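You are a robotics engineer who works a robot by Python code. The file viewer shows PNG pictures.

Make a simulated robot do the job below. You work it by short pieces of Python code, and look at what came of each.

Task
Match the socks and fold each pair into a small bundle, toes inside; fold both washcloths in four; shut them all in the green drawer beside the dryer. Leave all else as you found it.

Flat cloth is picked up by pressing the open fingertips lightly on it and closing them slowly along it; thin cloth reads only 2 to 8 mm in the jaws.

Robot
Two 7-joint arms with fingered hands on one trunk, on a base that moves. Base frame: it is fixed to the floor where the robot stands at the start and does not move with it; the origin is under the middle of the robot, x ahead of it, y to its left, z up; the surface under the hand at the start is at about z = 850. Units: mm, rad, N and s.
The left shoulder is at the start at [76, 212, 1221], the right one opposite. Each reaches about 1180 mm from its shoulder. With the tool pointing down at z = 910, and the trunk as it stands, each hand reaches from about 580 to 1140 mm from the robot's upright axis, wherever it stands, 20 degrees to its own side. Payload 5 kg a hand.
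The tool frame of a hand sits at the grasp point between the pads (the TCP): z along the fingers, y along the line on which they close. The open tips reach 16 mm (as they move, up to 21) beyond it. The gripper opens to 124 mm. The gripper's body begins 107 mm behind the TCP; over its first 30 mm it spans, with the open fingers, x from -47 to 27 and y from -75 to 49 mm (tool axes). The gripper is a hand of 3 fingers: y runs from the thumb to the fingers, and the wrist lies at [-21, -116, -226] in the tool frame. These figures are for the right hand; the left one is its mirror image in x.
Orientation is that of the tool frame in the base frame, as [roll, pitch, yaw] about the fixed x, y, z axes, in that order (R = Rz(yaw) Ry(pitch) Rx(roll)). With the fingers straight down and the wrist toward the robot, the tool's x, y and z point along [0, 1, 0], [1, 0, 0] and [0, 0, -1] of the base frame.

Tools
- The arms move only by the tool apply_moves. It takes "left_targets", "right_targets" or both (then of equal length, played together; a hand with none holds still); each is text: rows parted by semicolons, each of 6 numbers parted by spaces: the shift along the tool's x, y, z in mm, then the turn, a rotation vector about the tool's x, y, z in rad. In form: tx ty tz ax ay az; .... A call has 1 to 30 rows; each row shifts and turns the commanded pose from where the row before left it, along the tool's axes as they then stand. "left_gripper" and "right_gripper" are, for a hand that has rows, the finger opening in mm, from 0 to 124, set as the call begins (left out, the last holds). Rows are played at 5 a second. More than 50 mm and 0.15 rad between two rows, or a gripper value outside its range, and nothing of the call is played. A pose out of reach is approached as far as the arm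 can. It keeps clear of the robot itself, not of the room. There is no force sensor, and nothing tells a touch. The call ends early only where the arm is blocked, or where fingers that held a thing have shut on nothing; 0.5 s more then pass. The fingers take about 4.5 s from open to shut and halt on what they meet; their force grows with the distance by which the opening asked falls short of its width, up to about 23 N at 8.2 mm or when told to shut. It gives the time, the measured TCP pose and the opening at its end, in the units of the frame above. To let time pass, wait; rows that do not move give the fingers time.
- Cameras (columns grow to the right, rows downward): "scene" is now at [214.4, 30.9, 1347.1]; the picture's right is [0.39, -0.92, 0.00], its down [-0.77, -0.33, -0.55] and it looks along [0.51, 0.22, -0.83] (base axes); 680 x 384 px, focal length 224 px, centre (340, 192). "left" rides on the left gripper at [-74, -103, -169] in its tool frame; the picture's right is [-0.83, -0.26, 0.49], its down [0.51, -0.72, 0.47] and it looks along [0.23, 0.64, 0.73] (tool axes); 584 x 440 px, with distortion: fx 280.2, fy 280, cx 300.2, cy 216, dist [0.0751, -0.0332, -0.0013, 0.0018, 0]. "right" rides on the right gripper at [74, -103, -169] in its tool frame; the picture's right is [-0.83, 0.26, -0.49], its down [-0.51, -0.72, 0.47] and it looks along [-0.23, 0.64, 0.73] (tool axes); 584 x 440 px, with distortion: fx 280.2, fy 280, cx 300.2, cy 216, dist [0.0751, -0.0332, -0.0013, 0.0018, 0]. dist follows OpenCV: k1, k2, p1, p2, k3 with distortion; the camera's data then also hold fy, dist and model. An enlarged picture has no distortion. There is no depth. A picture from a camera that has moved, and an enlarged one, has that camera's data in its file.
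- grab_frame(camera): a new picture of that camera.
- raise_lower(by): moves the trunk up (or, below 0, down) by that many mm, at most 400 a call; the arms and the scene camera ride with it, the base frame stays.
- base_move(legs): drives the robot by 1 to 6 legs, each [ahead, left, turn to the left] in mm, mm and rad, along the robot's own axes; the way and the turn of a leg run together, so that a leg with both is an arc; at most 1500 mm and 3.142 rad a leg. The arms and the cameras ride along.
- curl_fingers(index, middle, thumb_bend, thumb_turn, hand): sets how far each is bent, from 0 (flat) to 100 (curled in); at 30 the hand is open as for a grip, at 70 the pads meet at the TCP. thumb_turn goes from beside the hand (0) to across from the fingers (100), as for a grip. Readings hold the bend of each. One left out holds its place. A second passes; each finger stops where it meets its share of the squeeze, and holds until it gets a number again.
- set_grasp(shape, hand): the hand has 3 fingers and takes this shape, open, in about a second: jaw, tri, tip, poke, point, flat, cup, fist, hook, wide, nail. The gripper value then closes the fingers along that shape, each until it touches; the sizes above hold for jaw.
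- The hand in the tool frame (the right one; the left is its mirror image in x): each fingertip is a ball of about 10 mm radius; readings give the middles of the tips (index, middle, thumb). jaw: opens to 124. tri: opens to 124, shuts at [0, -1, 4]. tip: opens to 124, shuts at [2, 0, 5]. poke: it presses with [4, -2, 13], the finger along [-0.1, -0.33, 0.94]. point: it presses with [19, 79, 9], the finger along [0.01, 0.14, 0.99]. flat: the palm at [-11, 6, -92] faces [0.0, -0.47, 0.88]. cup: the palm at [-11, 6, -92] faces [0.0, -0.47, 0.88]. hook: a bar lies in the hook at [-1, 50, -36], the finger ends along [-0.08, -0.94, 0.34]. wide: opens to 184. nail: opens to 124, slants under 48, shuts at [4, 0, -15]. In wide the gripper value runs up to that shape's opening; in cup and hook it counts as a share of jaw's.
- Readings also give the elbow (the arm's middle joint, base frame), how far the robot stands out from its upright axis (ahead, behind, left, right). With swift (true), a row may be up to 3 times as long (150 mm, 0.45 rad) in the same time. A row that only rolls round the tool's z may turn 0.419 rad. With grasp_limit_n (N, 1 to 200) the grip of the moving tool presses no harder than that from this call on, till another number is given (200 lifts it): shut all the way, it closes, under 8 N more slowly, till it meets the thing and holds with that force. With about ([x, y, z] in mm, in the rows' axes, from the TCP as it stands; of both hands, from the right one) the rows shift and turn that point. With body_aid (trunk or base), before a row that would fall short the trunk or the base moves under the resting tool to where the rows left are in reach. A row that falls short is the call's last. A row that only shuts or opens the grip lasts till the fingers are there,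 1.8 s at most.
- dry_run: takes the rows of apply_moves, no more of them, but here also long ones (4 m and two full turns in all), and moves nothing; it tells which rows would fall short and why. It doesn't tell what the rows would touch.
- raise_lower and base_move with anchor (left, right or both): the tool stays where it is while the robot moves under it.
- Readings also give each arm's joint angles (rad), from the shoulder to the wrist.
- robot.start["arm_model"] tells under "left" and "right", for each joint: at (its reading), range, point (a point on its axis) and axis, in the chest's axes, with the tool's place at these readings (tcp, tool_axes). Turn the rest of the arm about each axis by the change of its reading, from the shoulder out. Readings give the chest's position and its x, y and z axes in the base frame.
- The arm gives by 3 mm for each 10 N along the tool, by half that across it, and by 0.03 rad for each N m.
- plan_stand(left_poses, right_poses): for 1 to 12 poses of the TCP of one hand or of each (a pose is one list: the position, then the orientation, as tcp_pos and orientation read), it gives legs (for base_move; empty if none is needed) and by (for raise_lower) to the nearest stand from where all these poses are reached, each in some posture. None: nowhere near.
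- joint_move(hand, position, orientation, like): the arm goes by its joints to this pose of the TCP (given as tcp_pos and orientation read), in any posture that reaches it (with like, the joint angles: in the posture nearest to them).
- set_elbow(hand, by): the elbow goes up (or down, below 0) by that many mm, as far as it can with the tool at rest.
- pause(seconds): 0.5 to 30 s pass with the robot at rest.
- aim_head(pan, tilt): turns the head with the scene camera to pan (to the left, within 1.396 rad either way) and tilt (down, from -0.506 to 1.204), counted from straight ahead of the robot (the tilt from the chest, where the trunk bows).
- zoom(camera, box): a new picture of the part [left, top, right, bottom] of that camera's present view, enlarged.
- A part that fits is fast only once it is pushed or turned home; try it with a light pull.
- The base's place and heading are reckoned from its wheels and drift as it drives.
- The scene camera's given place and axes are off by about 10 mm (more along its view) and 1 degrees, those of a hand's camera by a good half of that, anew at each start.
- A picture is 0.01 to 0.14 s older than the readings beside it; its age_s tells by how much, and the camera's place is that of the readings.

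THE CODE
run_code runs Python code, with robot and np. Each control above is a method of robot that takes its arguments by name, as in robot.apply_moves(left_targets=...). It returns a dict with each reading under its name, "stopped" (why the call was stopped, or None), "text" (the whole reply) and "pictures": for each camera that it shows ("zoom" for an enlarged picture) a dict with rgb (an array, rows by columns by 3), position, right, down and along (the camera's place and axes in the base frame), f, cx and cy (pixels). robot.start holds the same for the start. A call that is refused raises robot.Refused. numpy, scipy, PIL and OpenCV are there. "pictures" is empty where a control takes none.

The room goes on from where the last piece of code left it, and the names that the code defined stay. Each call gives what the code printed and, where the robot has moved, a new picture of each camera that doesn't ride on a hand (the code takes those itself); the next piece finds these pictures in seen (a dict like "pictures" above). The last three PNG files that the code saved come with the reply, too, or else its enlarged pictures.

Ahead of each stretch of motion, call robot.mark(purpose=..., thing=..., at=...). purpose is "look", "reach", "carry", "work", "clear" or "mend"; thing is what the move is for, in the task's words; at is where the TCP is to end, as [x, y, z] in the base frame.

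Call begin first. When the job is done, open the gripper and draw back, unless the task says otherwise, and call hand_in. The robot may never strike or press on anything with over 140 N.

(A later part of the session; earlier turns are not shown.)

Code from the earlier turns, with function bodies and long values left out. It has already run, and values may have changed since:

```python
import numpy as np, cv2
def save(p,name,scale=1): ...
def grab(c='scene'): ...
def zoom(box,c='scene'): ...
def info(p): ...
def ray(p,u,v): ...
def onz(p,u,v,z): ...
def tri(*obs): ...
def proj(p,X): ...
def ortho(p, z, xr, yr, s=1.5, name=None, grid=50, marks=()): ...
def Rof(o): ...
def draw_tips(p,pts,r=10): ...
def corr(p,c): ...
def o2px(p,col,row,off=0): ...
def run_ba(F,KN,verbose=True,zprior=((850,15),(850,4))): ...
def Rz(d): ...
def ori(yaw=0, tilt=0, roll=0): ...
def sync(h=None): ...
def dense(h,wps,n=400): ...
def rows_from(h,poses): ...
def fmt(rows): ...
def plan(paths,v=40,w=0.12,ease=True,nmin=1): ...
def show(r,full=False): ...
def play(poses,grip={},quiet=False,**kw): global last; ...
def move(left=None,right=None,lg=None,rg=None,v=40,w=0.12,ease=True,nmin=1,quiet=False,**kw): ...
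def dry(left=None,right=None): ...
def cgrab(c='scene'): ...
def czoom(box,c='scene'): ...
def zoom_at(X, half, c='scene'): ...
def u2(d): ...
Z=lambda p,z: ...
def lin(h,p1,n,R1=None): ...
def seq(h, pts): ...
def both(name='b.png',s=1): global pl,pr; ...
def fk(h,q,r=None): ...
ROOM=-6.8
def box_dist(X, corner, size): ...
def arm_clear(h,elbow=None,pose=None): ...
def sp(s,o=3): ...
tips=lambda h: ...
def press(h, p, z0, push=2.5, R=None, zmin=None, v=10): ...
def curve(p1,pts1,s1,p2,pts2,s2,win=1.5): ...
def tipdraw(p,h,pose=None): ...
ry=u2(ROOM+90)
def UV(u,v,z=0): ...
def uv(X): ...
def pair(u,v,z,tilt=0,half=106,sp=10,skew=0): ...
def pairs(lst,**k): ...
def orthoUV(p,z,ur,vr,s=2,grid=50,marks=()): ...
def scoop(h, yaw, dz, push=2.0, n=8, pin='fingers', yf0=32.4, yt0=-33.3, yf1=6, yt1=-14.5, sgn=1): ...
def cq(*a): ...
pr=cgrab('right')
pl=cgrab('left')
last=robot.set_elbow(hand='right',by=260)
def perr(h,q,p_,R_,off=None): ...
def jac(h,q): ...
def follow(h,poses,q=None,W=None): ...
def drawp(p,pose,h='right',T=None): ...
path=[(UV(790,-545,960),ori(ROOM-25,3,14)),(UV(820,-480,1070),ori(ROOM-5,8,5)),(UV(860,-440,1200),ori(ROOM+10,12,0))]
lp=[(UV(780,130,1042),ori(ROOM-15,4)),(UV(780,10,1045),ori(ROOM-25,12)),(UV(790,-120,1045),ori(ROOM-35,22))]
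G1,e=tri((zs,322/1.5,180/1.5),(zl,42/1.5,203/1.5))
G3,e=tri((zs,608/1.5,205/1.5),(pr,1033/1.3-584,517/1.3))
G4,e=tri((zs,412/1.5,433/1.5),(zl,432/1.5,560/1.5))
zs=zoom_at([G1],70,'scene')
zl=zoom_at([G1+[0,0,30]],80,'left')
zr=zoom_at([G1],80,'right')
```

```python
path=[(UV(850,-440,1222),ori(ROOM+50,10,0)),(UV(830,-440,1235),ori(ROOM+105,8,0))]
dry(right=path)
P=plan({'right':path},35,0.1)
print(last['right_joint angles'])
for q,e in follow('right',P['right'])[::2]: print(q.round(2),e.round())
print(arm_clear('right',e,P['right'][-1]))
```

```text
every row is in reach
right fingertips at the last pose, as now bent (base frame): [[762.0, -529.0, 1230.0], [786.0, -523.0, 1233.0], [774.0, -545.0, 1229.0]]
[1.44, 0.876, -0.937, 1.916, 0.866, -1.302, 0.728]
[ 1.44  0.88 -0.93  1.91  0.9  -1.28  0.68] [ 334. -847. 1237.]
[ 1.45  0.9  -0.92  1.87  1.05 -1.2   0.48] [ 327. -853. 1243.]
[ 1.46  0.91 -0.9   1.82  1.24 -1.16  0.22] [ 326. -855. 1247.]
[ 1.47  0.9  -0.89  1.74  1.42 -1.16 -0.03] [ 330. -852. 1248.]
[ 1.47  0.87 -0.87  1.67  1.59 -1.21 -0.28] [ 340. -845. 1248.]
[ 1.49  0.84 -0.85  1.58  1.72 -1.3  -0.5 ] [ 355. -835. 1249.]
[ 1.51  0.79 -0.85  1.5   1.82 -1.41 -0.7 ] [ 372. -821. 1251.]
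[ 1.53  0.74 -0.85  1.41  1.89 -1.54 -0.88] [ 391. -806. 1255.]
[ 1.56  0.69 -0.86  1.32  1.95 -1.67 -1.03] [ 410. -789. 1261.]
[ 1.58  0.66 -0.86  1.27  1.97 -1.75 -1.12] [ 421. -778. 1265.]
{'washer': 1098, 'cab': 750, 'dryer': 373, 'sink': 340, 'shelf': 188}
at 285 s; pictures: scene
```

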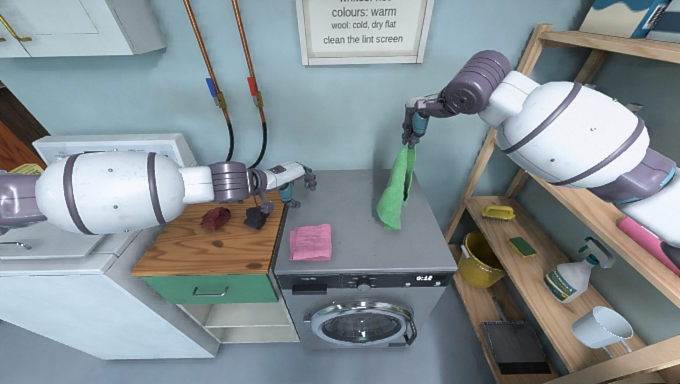

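```python
robot.mark(purpose='carry',thing='green washcloth',at=UV(830,-440,1235).tolist())
r=play(P); print(arm_clear('right'))
zs=zoom_at([UV(830,-440,1100),UV(830,-440,880)],90,'scene'); save(zs,'zs.png',1.5)
zl=zoom_at([UV(810,-440,1100),UV(810,-440,900)],80,'left'); save(zl,'zl.png',1.5)
zr=zoom_at([UV(830,-440,1200),UV(800,-440,900)],60,'right'); save(zr,'zr.png',1.5)
```

```text
t=289.5 stopped=None
 l: [770.8, -211.8, 1046.1] err [0.6, 0.9, 1.1] [0.0, -0.003, 0.001] open 48.0 tips [[-7.8, 35.2, 5.0], [14.8, 34.7, 5.1], [0.5, -36.5, 3.0]] elb [446.0, 309.1, 1336.0]
 r: [773.4, -534.9, 1234.3] err [1.3, 0.3, -0.7] [-0.002, -0.002, 0.0] open 0.0 tips [[9.1, 7.0, 5.7], [-14.9, 9.2, 2.4], [-0.7, -12.0, 4.9]] elb [423.1, -775.0, 1259.9]
  ! right joints allow a turn about the tool's z of: [4.363, -1.571]
{'washer': 1098, 'cab': 747, 'dryer': 367, 'sink': 336, 'shelf': 191}
at 290 s; pictures: scene, zs.png, zl.png, zr.png
```

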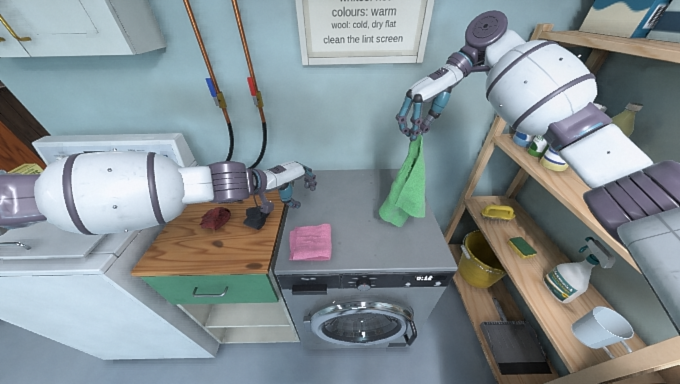

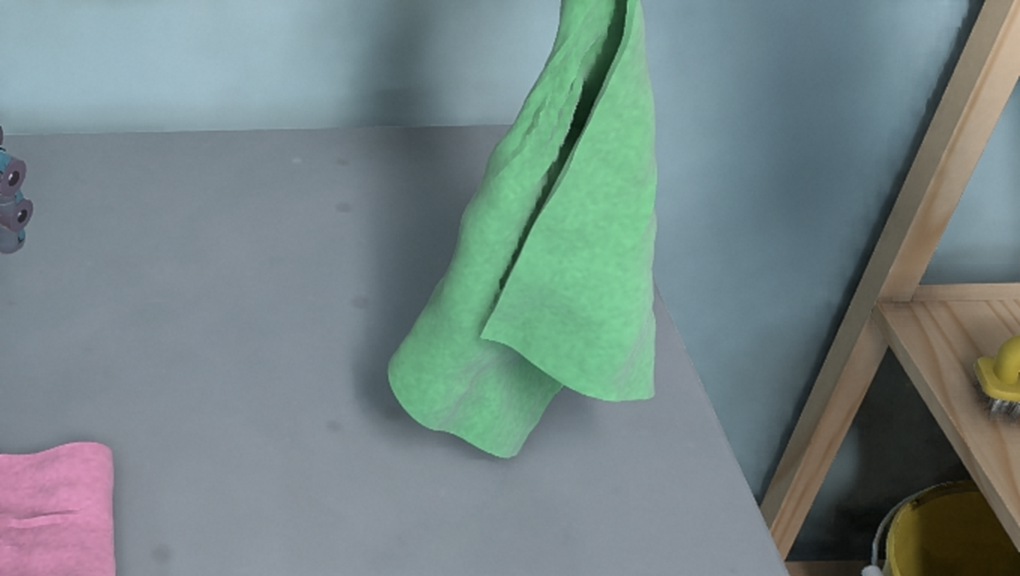

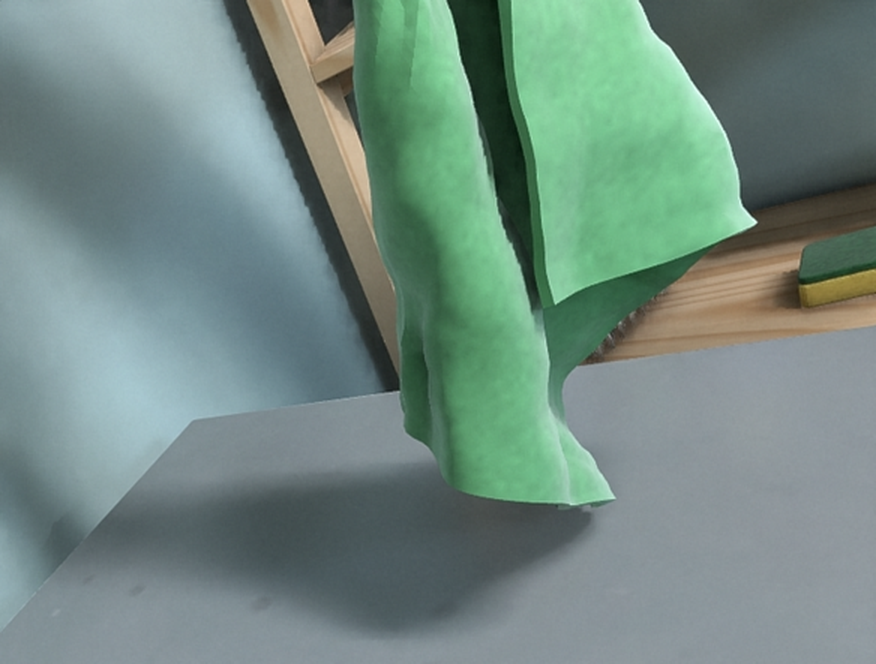

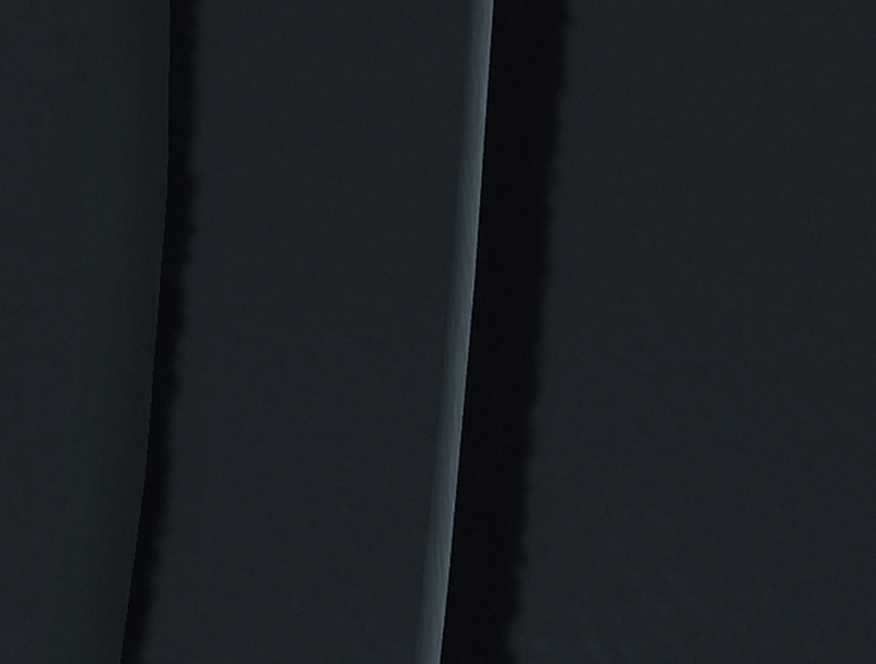

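```python
G1,e=tri((zs,482/1.5,337/1.5),(zl,550/1.5,305/1.5)); print(uv(G1),e)
eA=cq(zl,[(548,300),(538,240),(530,165),(512,90),(505,10)],1.5,zs,[(482,337),(505,285),(535,220),(570,155),(605,85),(627,20)],1.5)
eB=cq(zl,[(552,305),(590,288),(640,270),(700,248),(756,222)],1.5,zs,[(482,337),(515,350),(555,378),(600,400),(654,397)],1.5)
G4,e=tri((zs,512/1.5,457/1.5),(zl,614/1.5,499/1.5)); print('G4?',uv(G4),e)
eC=cq(zl,[(445,480),(480,496),(520,502),(565,503),(614,499)],1.5,zs,[(388,370),(398,405),(425,428),(460,437),(490,452),(512,457)],1.5)
zs2=zoom_at([G1],60,'scene'); save(zs2,'zs.png',1.5)
zl2=zoom_at([G1],55,'left'); save(zl2,'zl.png',1.5)
```

```text
[ 794.4 -414.3 1000.5] [1.3, 1.3]
[[796.4, -416.3, 1002.5], [796.0, -420.2, 1025.1], [793.9, -424.4, 1051.5], [805.2, -439.8, 1078.4], [819.7, -462.8, 1108.5]]
[[793.8, -414.2, 1000.6], [786.5, -425.6, 999.2], [776.9, -441.2, 994.2], [764.8, -458.1, 989.4], [753.9, -473.9, 987.2]]
G4? [ 814.9 -455.6  872.1] [0.4, 0.4]
[[824.8, -369.4, 950.8], [817.2, -369.9, 945.5], [803.9, -374.3, 936.8], [801.6, -398.3, 916.0], [814.9, -455.6, 872.1]]
at 290 s; pictures: zs.png, zl.png
```

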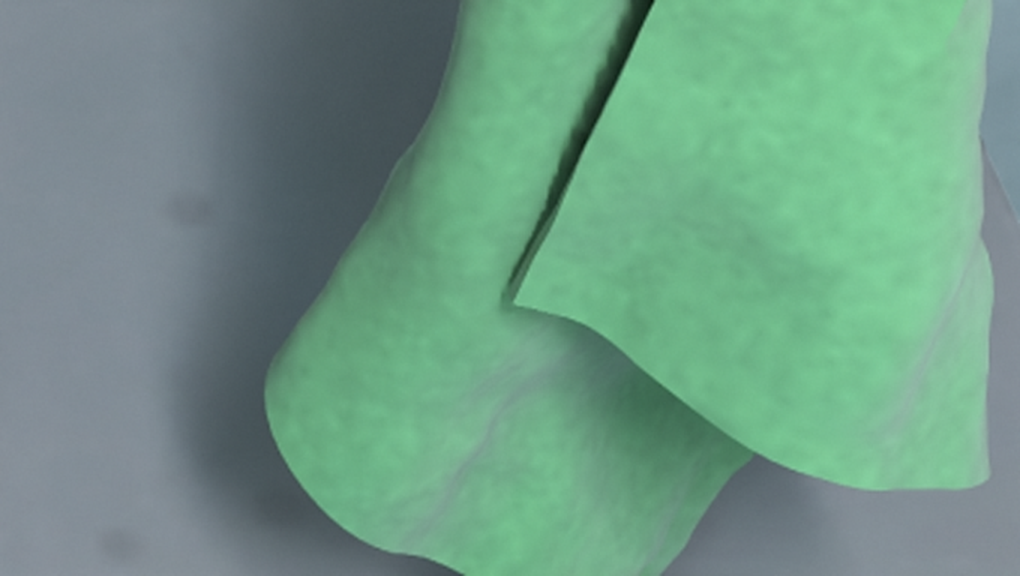

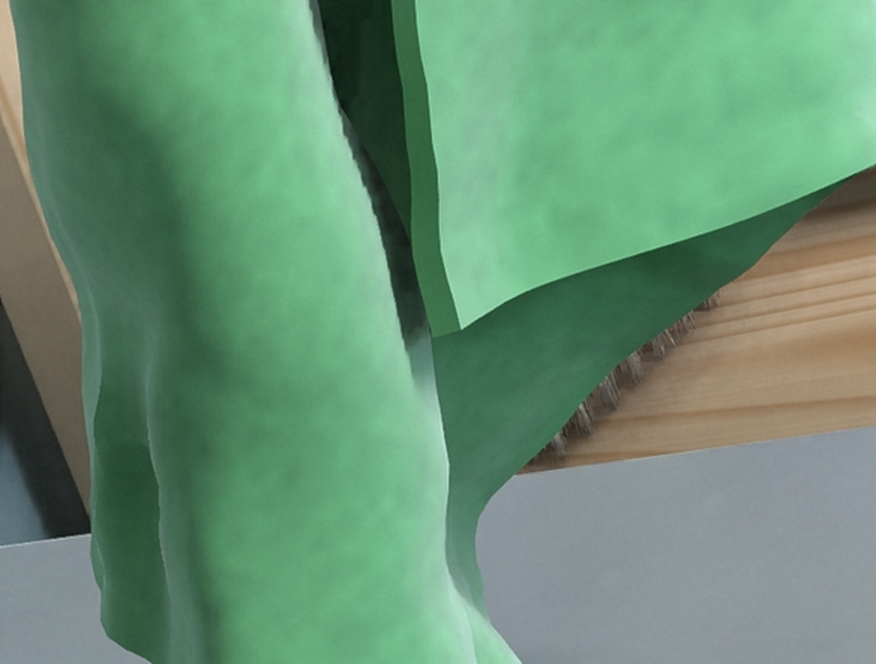

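```python
RL=ori(ROOM-12,0,-62); print(np.round(Rz(ROOM).T@RL,2))
A=UV(748,-380,1026)
path=[(UV(755,-280,1040),ori(ROOM-22,10,-35)),(A,RL)]
dry(left=path+[(UV(800,-390,1024),RL),(UV(795,-440,1020),RL)])
P=plan({'left':path},35,0.11)
print(last['left_joint angles'])
for q,e in follow('left',P['left'])[::2]: print(q.round(2),e.round())
print(arm_clear('left',e,P['left'][-1]))
```

```text
[[ 0.1   0.98 -0.18]
 [ 0.46 -0.21 -0.86]
 [-0.88  0.   -0.47]]
every row is in reach
left fingertips at the last pose, as now bent (base frame): [[769.0, -549.0, 1026.0], [771.0, -538.0, 1005.0], [703.0, -521.0, 1020.0]]
[1.855, 1.011, -1.89, 2.051, 0.527, -0.485, 1.089]
[ 1.85  0.99 -1.88  2.05  0.55 -0.49  1.12] [ 453.  304. 1334.]
[ 1.83  0.92 -1.86  2.03  0.67 -0.47  1.21] [ 476.  279. 1329.]
[ 1.8   0.85 -1.83  1.99  0.79 -0.42  1.3 ] [ 499.  252. 1318.]
[ 1.73  0.78 -1.79  1.94  0.87 -0.36  1.4 ] [ 515.  226. 1297.]
[ 1.59  0.73 -1.67  1.9   0.83 -0.33  1.56] [ 518.  207. 1246.]
[ 1.45  0.68 -1.56  1.86  0.79 -0.29  1.68] [ 514.  188. 1193.]
{'washer': 283, 'cab': 220, 'dryer': 204, 'sink': 582, 'shelf': 769}
at 290 s; pictures: scene
```

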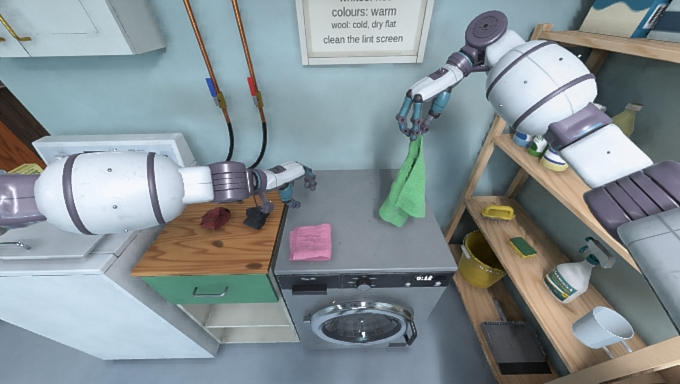

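```python
robot.mark(purpose='reach',thing='green washcloth second corner',at=UV(790,-435,1022).tolist())
r=play(P,{'left':52}); print(arm_clear('left'))
zs=zoom_at([G1],75,'scene'); save(zs,'zs.png',1.5)
zl=zoom_at([G1],65,'left'); save(zl,'zl.png',1.5)
print([uv(t).tolist() for t in tips('left')])
```

```text
t=293.4 stopped=None
 l: [698.4, -464.8, 1026.5] err [0.7, 1.1, 0.5] [0.001, -0.003, 0.001] open 50.0 tips [[-7.8, 35.2, 5.0], [16.4, 35.3, 5.3], [0.5, -36.5, 3.0]] elb [511.0, 182.9, 1182.0]
 r: [773.5, -535.2, 1233.8] err [1.4, -0.0, -1.2] [-0.002, -0.002, 0.002] open 0.0 tips [[9.1, 7.0, 5.7], [-14.9, 9.2, 2.4], [-0.7, -12.0, 4.9]] elb [422.0, -775.1, 1259.9]
  ! left joints allow a turn about the tool's z of: [6.283, -2.967]
{'washer': 280, 'cab': 216, 'dryer': 204, 'sink': 582, 'shelf': 769}
[[781.3, -394.1, 1031.1], [783.7, -383.3, 1009.5], [712.3, -373.6, 1024.6]]
at 294 s; pictures: scene, zs.png, zl.png
```

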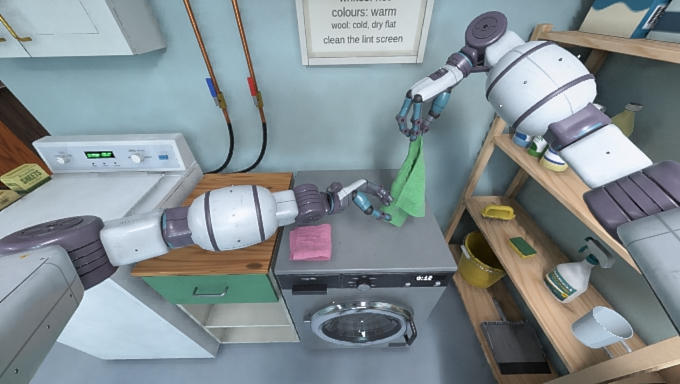

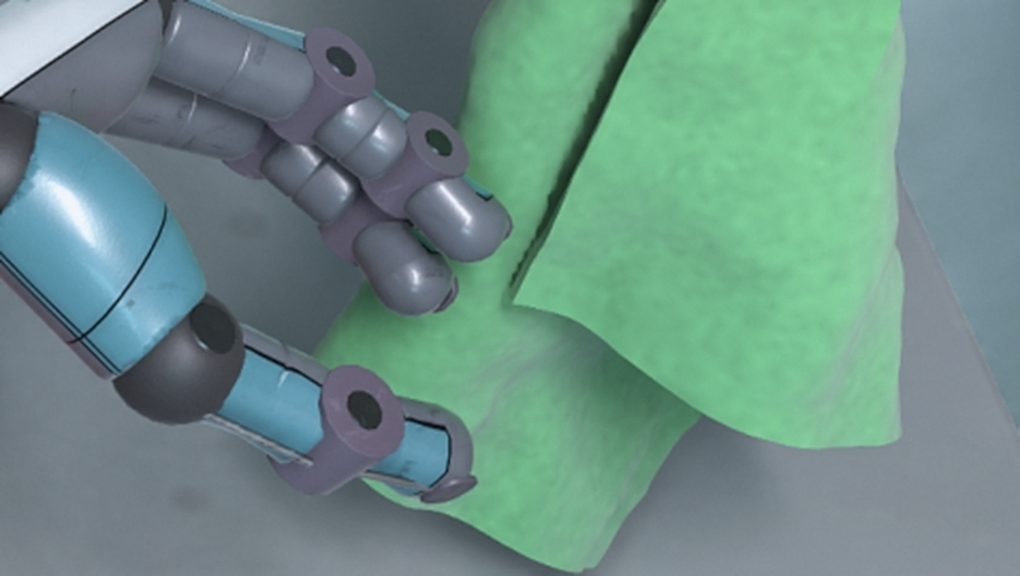

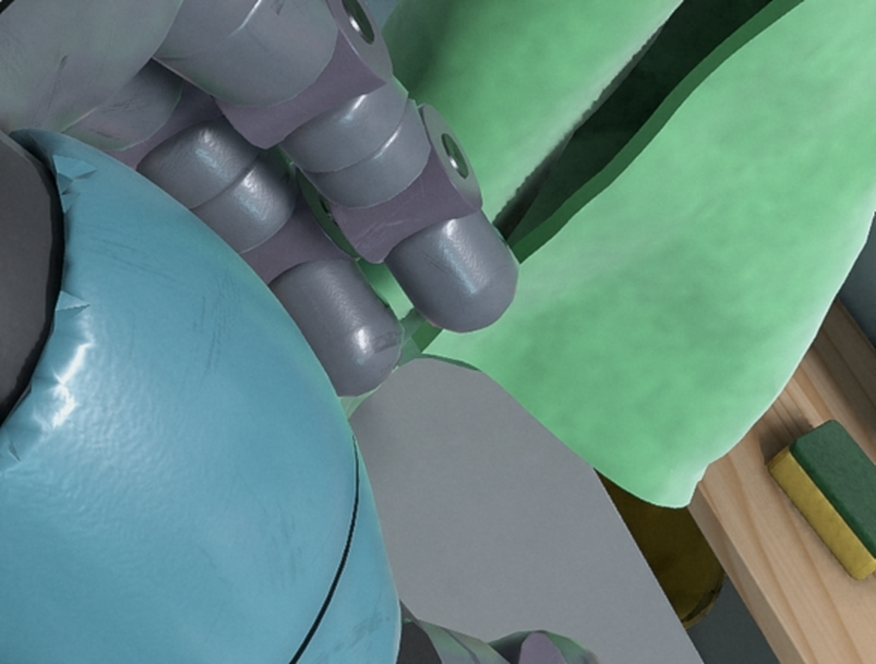

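```python
r=move(left=[(UV(797,-386,1025),RL)],v=14)
zs=zoom_at([G1],75,'scene'); save(zs,'zs.png',1.5)
zl=zoom_at([G1+[15,0,10]],65,'left'); save(zl,'zl.png',1.5)
print([uv(t).tolist() for t in tips('left')])
```

```text
t=295.0 stopped=None
 l: [747.6, -476.2, 1026.9] err [1.9, 1.5, 1.9] [0.001, -0.002, 0.003] open 50.0 tips [[-7.8, 35.2, 5.0], [16.4, 35.3, 5.3], [0.5, -36.5, 3.0]] elb [540.0, 155.0, 1222.9]
 r: [773.6, -535.1, 1234.5] err [1.5, 0.1, -0.5] [-0.002, -0.002, 0.002] open 0.0 tips [[9.1, 7.0, 5.7], [-14.9, 9.2, 2.4], [-0.7, -12.0, 4.9]] elb [422.9, -775.1, 1261.1]
  ! left joints allow a turn about the tool's z of: [6.283, -2.967]
[[831.4, -399.6, 1031.5], [833.9, -388.8, 1010.0], [762.5, -379.0, 1025.0]]
at 296 s; pictures: scene, zs.png, zl.png
```

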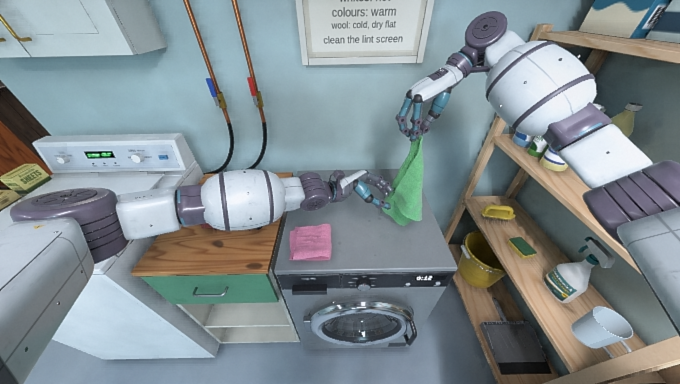

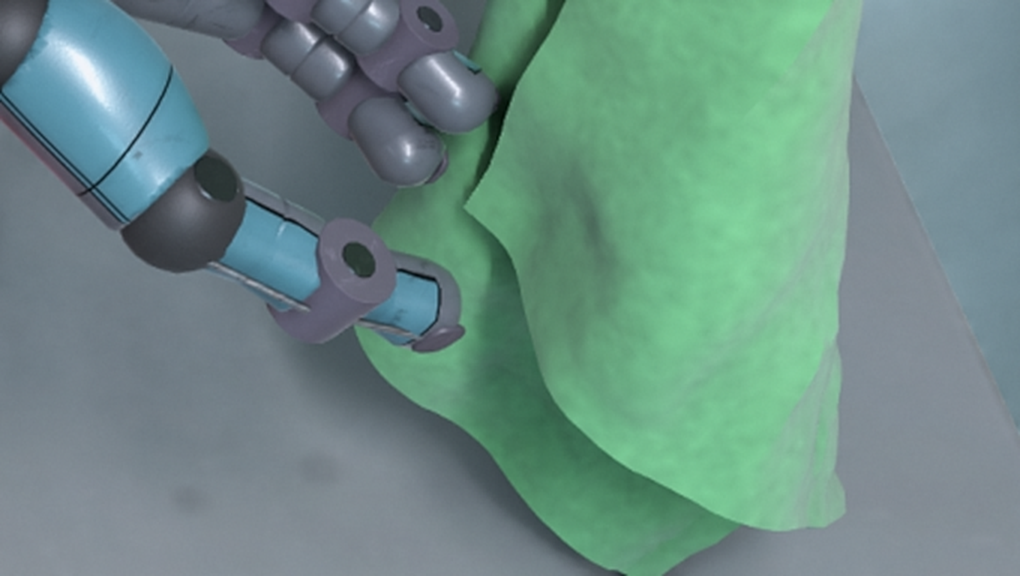

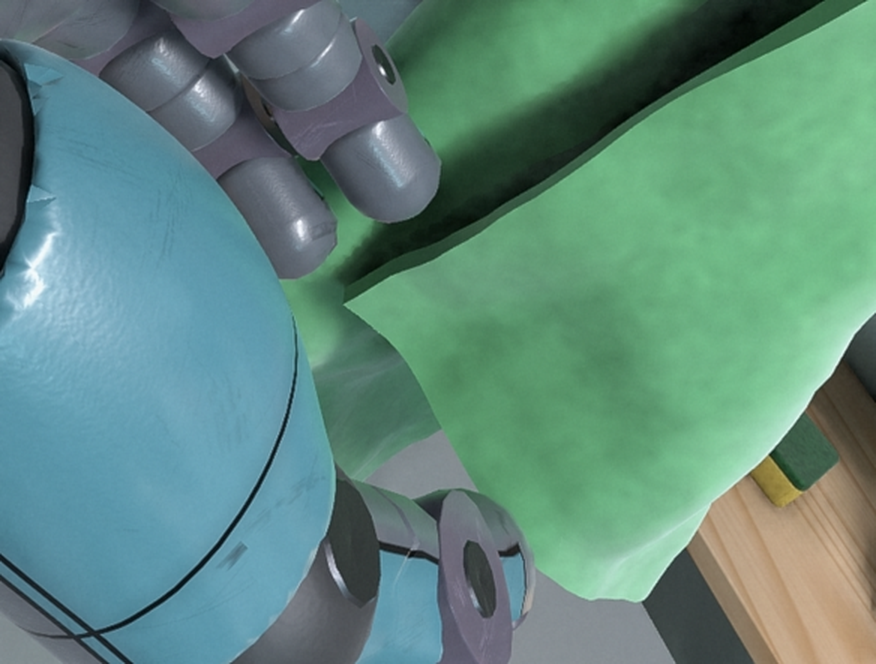

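```python
G1,e=tri((zs,465/1.5,207/1.5),(zl,345/1.5,303/1.5)); print(uv(G1),e)
eA=cq(zl,[(345,303),(400,275),(460,245),(520,205),(600,150),(680,95)],1.5,zs,[(465,207),(487,170),(502,125),(517,80),(540,42),(562,0)],1.5,2)
eB=cq(zl,[(345,303),(397,347),(425,400),(465,470),(520,555),(590,598)],1.5,zs,[(465,207),(505,252),(522,305),(545,390),(620,462),(745,525)],1.5)
```

```text
[ 827.4 -405.9  999.8] [2.0, 2.0]
[[827.4, -405.9, 999.8], [822.4, -407.3, 1013.5], [817.7, -408.6, 1029.9], [814.6, -409.3, 1046.4], [811.9, -411.9, 1065.1], [810.1, -415.7, 1081.6]]
[[834.2, -417.6, 984.4], [817.2, -416.7, 993.9], [804.6, -417.1, 993.9], [788.2, -416.4, 996.1], [769.1, -414.8, 1000.7], [765.4, -477.2, 947.8]]
at 296 s; pictures: none, as the robot has not moved
```

```python
RL2=ori(ROOM-26,0,-62)
r=move(left=[(UV(803,-400,1025),ori(ROOM-17,0,-62)),(UV(804,-421,1023),RL2)],v=12,w=0.08)
zs=zoom_at([G1],75,'scene'); save(zs,'zs.png',1.5)
zl=zoom_at([G1+[-10,-15,15]],65,'left'); save(zl,'zl.png',1.5)
print([uv(t).tolist() for t in tips('left')])
```

```text
t=299.7 stopped=None
 l: [750.1, -511.5, 1023.7] err [1.6, 1.7, 0.7] [0.002, -0.002, 0.001] open 50.2 tips [[-7.8, 35.2, 5.0], [16.4, 35.3, 5.3], [0.5, -36.5, 3.0]] elb [591.0, 34.9, 1376.1]
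 r: [773.9, -534.9, 1233.7] err [1.8, 0.3, -1.3] [-0.002, -0.0, 0.002] open 0.0 tips [[9.1, 7.0, 5.7], [-14.9, 9.2, 2.4], [-0.7, -12.0, 4.9]] elb [423.2, -775.1, 1260.0]
  ! left joints allow a turn about the tool's z of: [1.92, -0.524]
[[833.4, -441.8, 1028.2], [838.4, -431.9, 1006.7], [771.5, -405.2, 1021.9]]
at 300 s; pictures: scene, zs.png, zl.png
```

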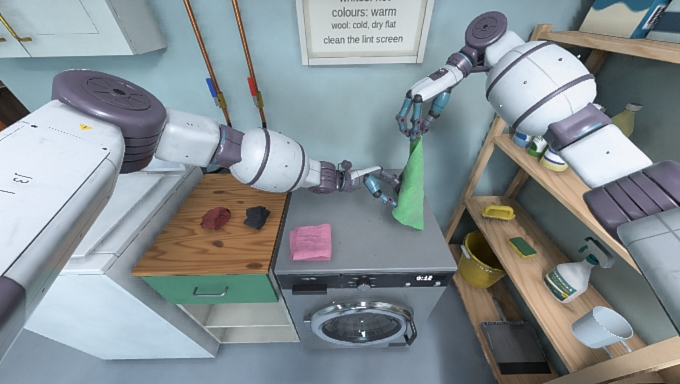

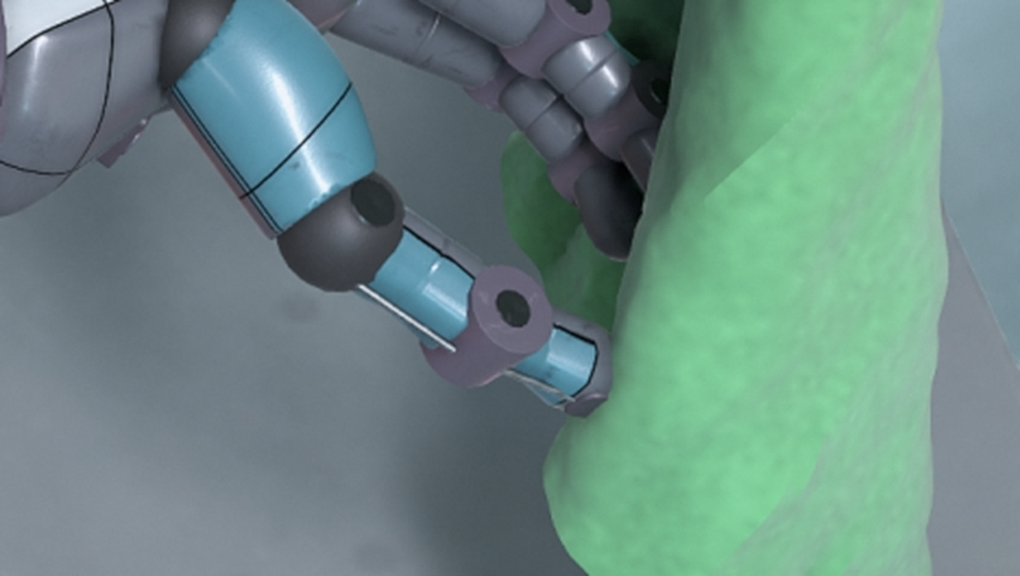

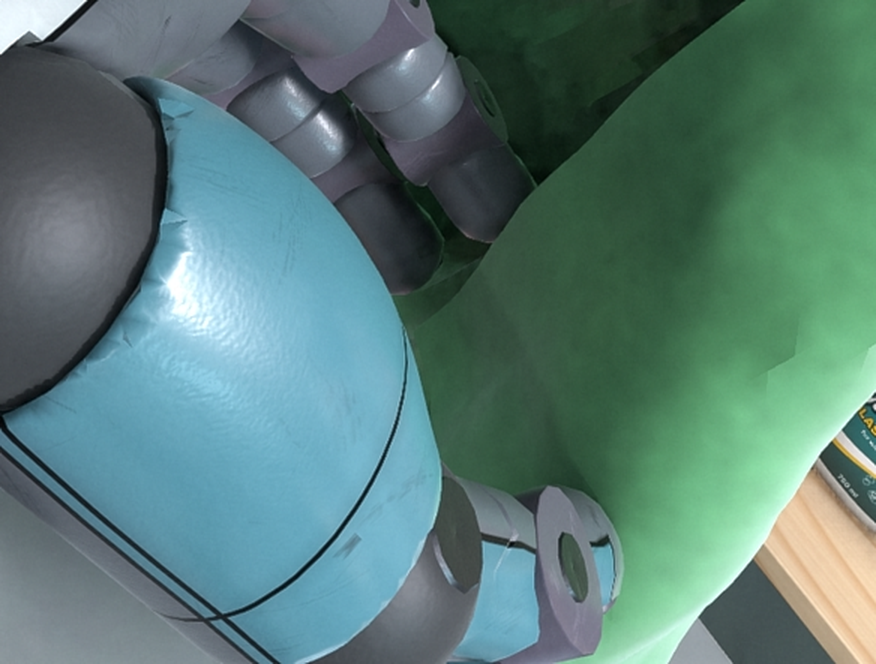

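```python
def bright(p,g=0.55):
    q=dict(p); q['rgb']=(255*(p['rgb']/255.)**g).astype(np.uint8); return q
zl=zoom_at([UV(825,-440,1015)],36,'left'); save(bright(zl),'zl.png',1.6)
both('b.png',1.3)
zs=zoom_at([UV(815,-440,1150),UV(800,-440,900)],70,'scene'); save(bright(zs,0.8),'zs.png',1.5)
```

```text
at 303 s; pictures: zl.png, b.png, zs.png
```

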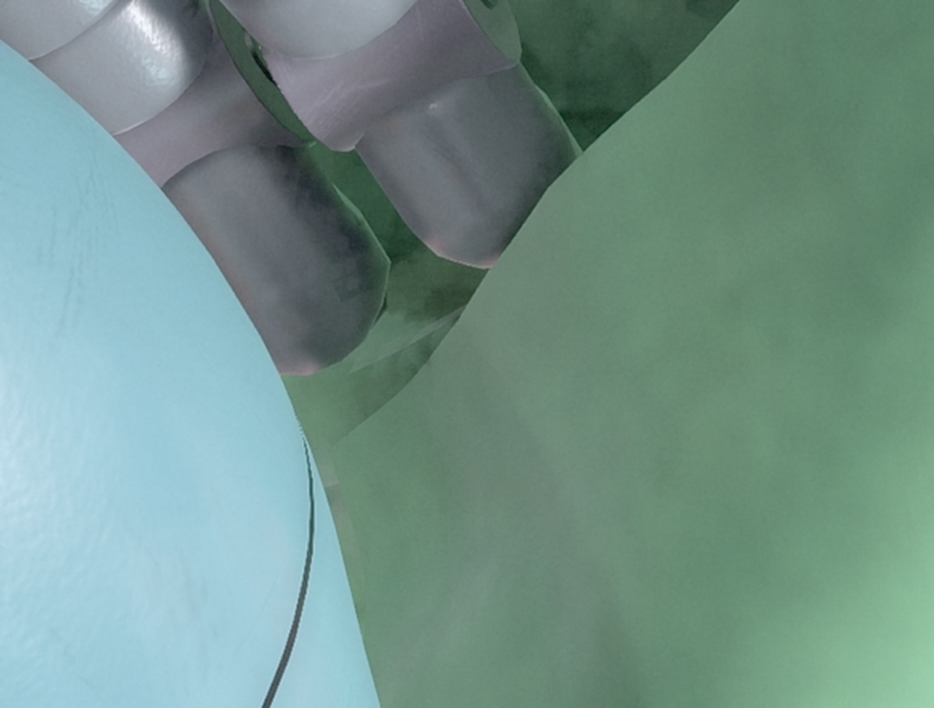

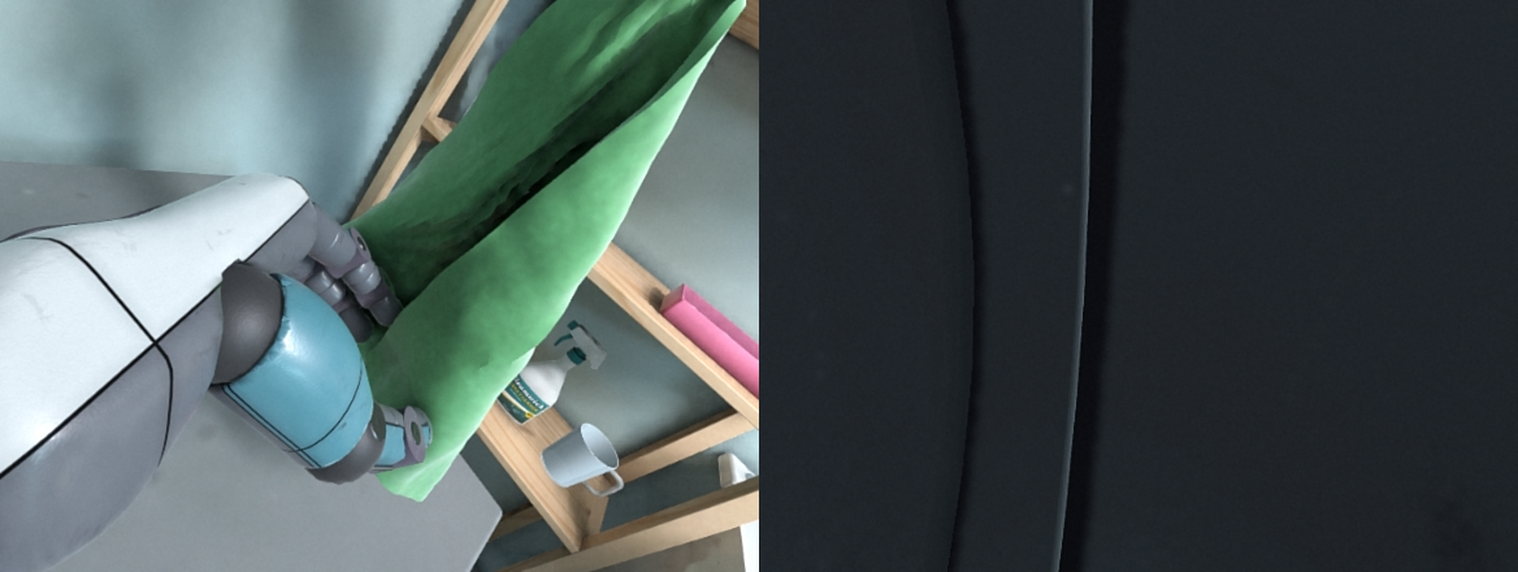

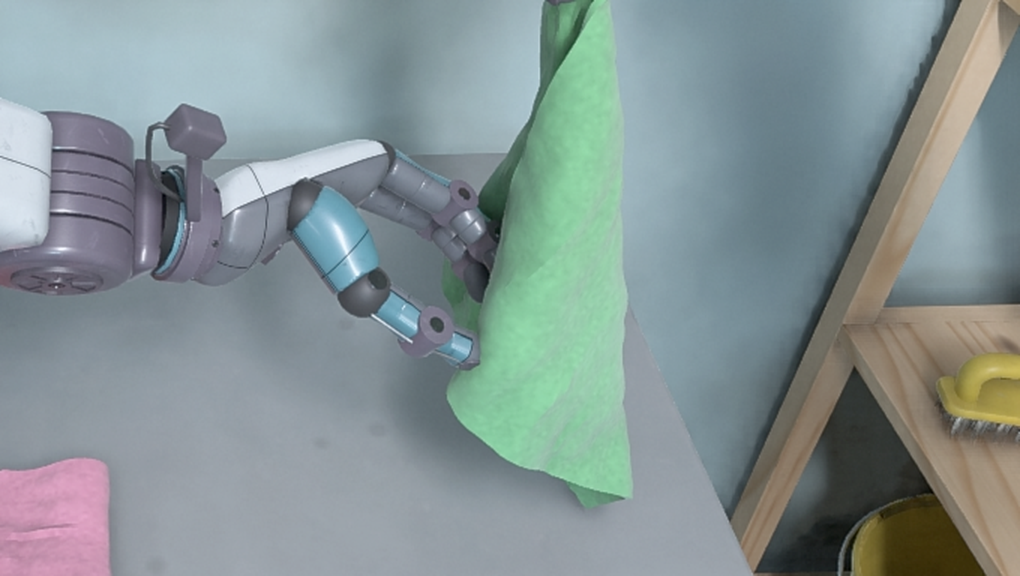

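```python
robot.mark(purpose='mend',thing='green washcloth edge',at=UV(795,-395,1125).tolist())
path=[(UV(800,-392,1045),ori(ROOM-24,0,-62)),(UV(792,-385,1090),ori(ROOM-22,0,-64)),(UV(790,-390,1125),ori(ROOM-22,0,-66))]
r=move(left=path,lg=40,v=22); print(arm_clear('left'))
robot.pause(seconds=0.8)
zs=zoom_at([UV(815,-440,1200),UV(800,-430,1000)],45,'scene'); save(zs,'zs.png',1.5)
zl=zoom_at([UV(815,-440,1200),UV(800,-430,1030)],35,'left'); save(zl,'zl.png',1.5)
print([uv(t).tolist() for t in tips('left')])
```

```text
t=304.7 stopped=None
 l: [739.4, -479.8, 1126.1] err [1.1, 1.0, 1.1] [0.001, -0.002, -0.003] open 39.8 tips [[-7.6, 29.5, 4.4], [14.4, 28.9, 4.6], [0.2, -30.7, 2.7]] elb [568.1, 103.9, 1423.0]
 r: [773.8, -535.3, 1233.8] err [1.7, -0.1, -1.2] [-0.002, -0.002, 0.002] open 0.0 tips [[9.1, 7.0, 5.7], [-14.9, 9.2, 2.4], [-0.7, -12.0, 4.9]] elb [421.8, -775.0, 1260.1]
  ! left joints allow a turn about the tool's z of: [6.283, -0.524]
{'washer': 494, 'cab': 321, 'dryer': 288, 'sink': 664, 'shelf': 773}
[[815.7, -406.5, 1131.2], [818.4, -398.2, 1111.0], [761.6, -379.6, 1124.9]]
at 306 s; pictures: scene, zs.png, zl.png
```

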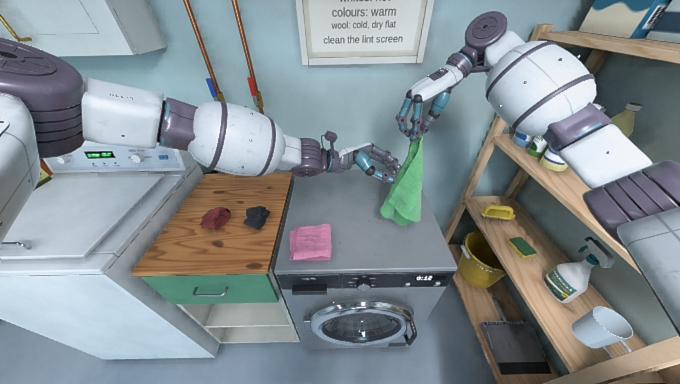

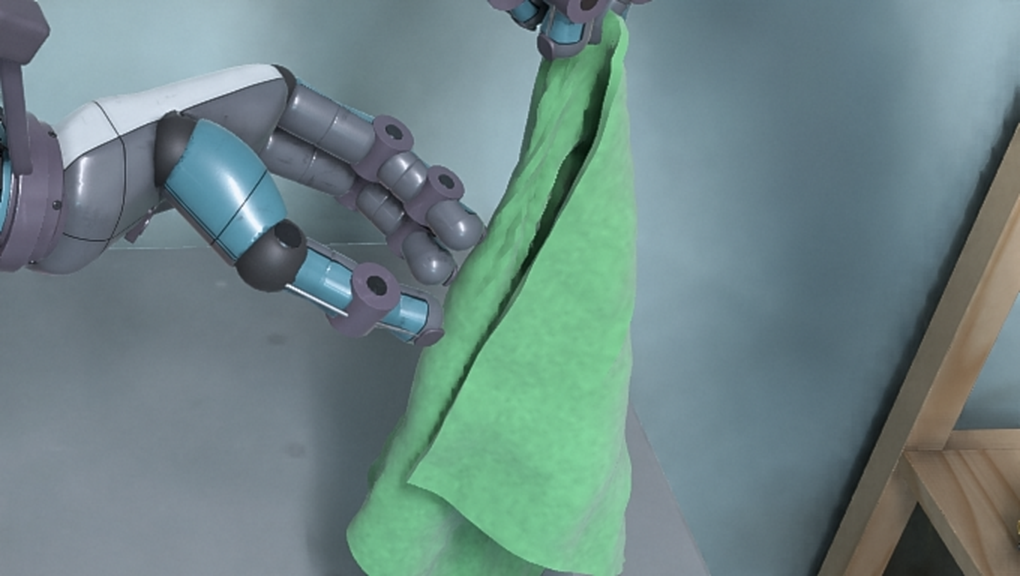

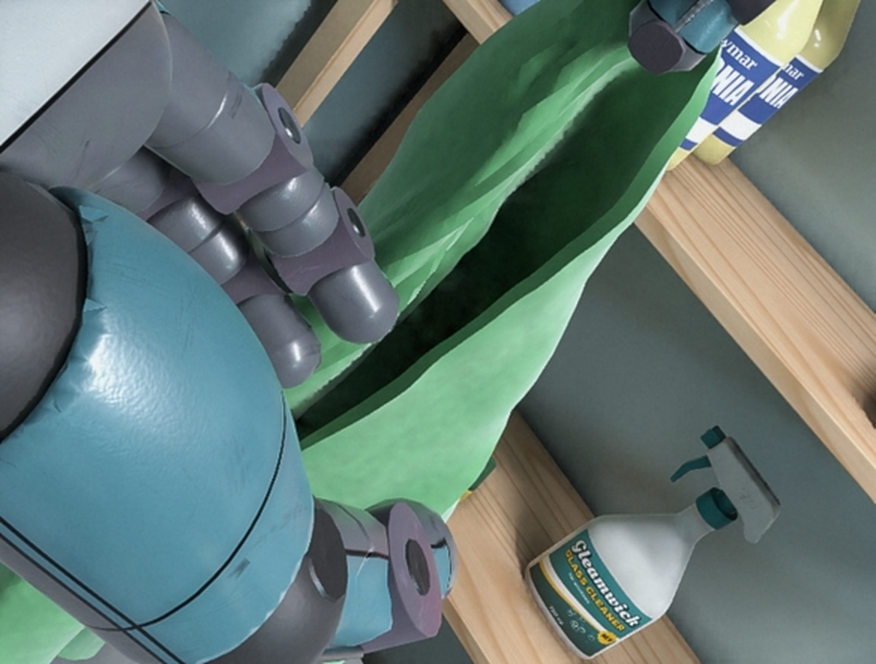

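```python
eA=cq(zl,[(330,432),(400,388),(460,338),(530,285),(600,230),(655,170),(700,95)],1.5,zs,[(440,425),(475,358),(505,305),(535,255),(568,195),(597,135),(612,70)],1.5,2.5)
G1,e=tri((zs,408/1.5,482/1.5),(zl,290/1.5,460/1.5)); 
o,d=ray(zs,408/1.5,482/1.5); print(uv(onz(zs,408/1.5,482/1.5,1000)))
print(uv(zl['position']),uv(zs['position']))
# the rear layer's silhouette as planes seen from the left camera
for px in [(400,315),(470,250),(540,165)]:
    o,d=ray(zl,px[0]/1.5,px[1]/1.5); t=(-440-o@ry)/(d@ry); print(uv(o+t*d))
```

```text
[[808.1, -427.1, 1082.6], [804.9, -432.7, 1107.9], [805.4, -439.8, 1128.9], [804.5, -445.8, 1152.3], [803.9, -450.9, 1174.8], [806.7, -455.4, 1193.9], [813.1, -457.8, 1213.4]]
[ 800.2 -400.2 1000. ]
[ 750.9 -232.  1264.5] [ 257.3 -240.4 1511.9]
[ 822.1 -440.  1116.8]
[ 820.9 -440.  1147.4]
[ 823.5 -440.  1177.9]
at 306 s; pictures: none, as the robot has not moved
```

```python
def by_tip(X,R,t=(-7.6,29.5,4.4)): return (np.array(X)-R@np.array(t),R)
robot.mark(purpose='reach',thing='green washcloth edge',at=UV(790,-465,1135).tolist())
path=[by_tip(UV(811,-428,1140),ori(ROOM-6,0,-66)),by_tip(UV(817,-445,1142),ori(ROOM+2,0,-66)),by_tip(UV(815,-468,1140),ori(ROOM+2,0,-66))]
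dry(left=path)
r=move(left=path,v=10,w=0.08); print(arm_clear('left'))
zs=zoom_at([UV(815,-440,1200),UV(800,-430,1000)],45,'scene'); save(zs,'zs.png',1.5)
zl=zoom_at([UV(810,-455,1135)],55,'left'); save(bright(zl,0.7),'zl.png',1.5)
print([uv(t).tolist() for t in tips('left')])
```

```text
every row is in reach
left fingertips at the last pose, as now bent (base frame): [[754.0, -561.0, 1141.0], [755.0, -551.0, 1120.0], [695.0, -551.0, 1135.0]]
t=308.7 stopped=None
 l: [726.1, -550.8, 1136.2] err [1.0, 0.9, 1.4] [0.002, 0.004, 0.001] open 39.8 tips [[-7.6, 29.5, 4.4], [14.4, 28.9, 4.6], [0.2, -30.7, 2.7]] elb [532.0, 101.1, 1147.1]
 r: [773.7, -535.6, 1233.9] err [1.6, -0.4, -1.1] [-0.002, -0.0, 0.002] open 0.0 tips [[9.1, 7.0, 5.7], [-14.9, 9.2, 2.4], [-0.7, -12.0, 4.9]] elb [422.0, -774.9, 1261.0]
  ! left joints allow a turn about the tool's z of: [6.283, -1.92]
{'washer': 308, 'cab': 253, 'dryer': 251, 'sink': 542, 'shelf': 669}
[[815.9, -467.1, 1141.3], [815.0, -458.3, 1121.2], [755.6, -464.3, 1134.9]]
at 309 s; pictures: scene, zs.png, zl.png
```

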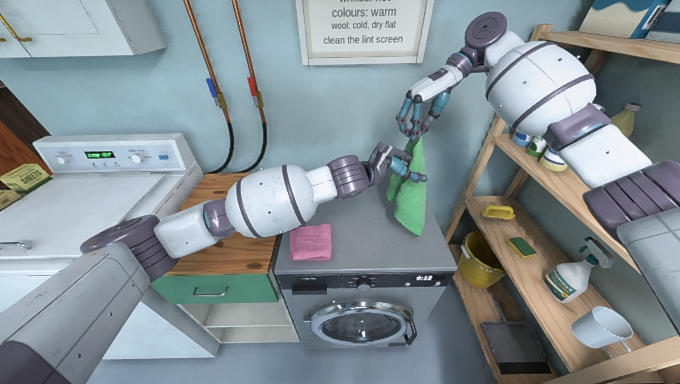

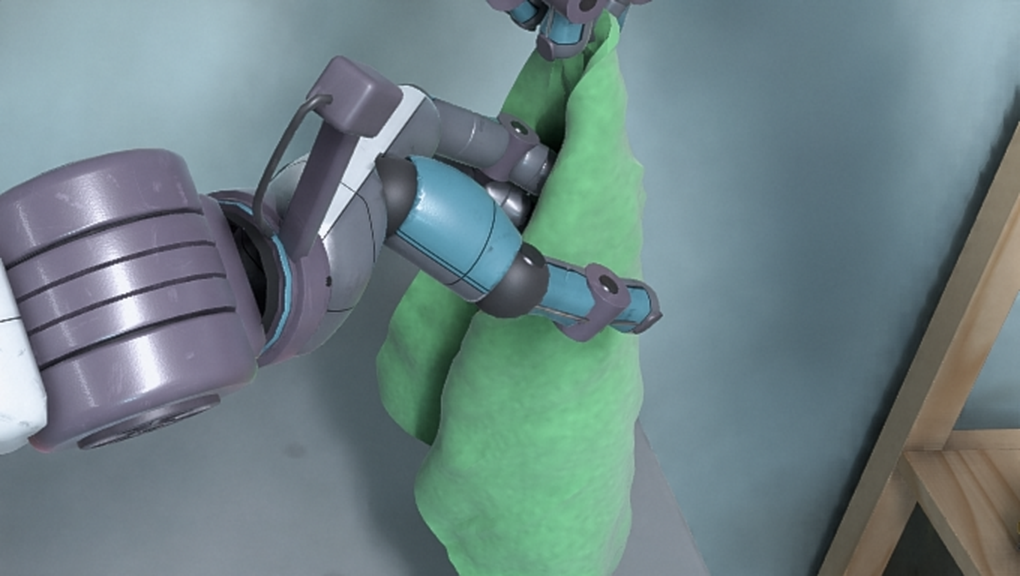

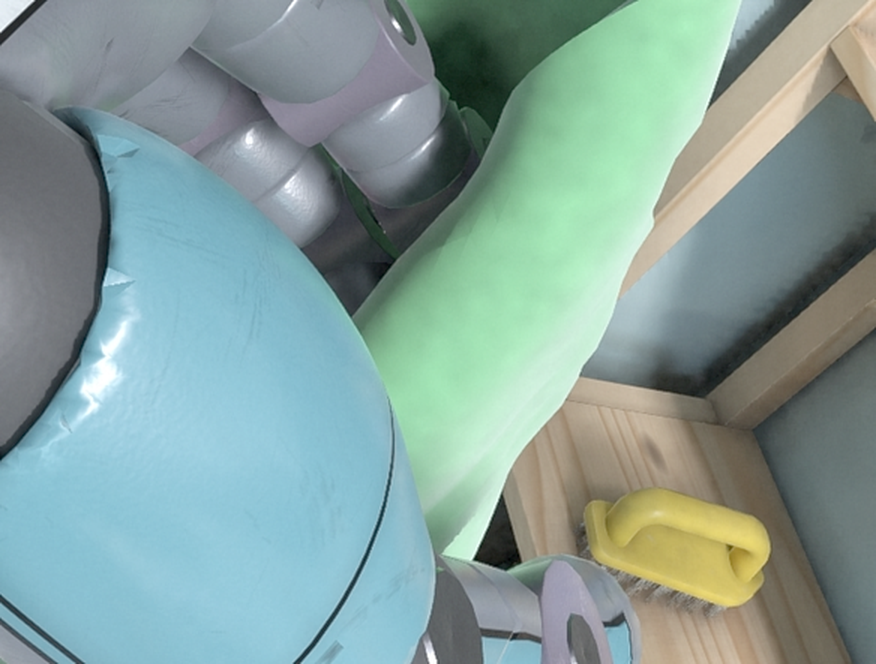

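```python
path=[by_tip(UV(797,-464,1136),ori(ROOM-4,0,-66)),by_tip(UV(778,-452,1130),ori(ROOM-12,0,-66))]
r=move(left=path,v=10,w=0.08); print(arm_clear('left'))
zs=zoom_at([UV(815,-440,1200),UV(780,-430,980)],45,'scene'); save(zs,'zs.png',1.5)
zl=zoom_at([UV(780,-445,1130)],60,'left'); save(bright(zl,0.7),'zl.png',1.5)
print([uv(t).tolist() for t in tips('left')])
```

```text
t=313.5 stopped=None
 l: [694.6, -523.5, 1125.8] err [1.2, 1.2, 1.0] [-0.002, -0.0, 0.004] open 40.0 tips [[-7.4, 30.0, 4.4], [14.4, 28.9, 4.6], [0.2, -30.7, 2.7]] elb [540.9, 145.9, 1214.1]
 r: [773.7, -535.5, 1233.8] err [1.6, -0.3, -1.2] [-0.002, -0.0, 0.002] open 0.0 tips [[9.1, 7.0, 5.7], [-14.9, 9.2, 2.4], [-0.7, -12.0, 4.9]] elb [422.0, -775.0, 1260.0]
  ! left joints allow a turn about the tool's z of: [6.283, -2.793]
{'washer': 314, 'cab': 280, 'dryer': 277, 'sink': 579, 'shelf': 716}
[[779.6, -450.7, 1130.9], [780.4, -442.0, 1110.9], [721.2, -433.5, 1124.4]]
at 314 s; pictures: scene, zs.png, zl.png
```

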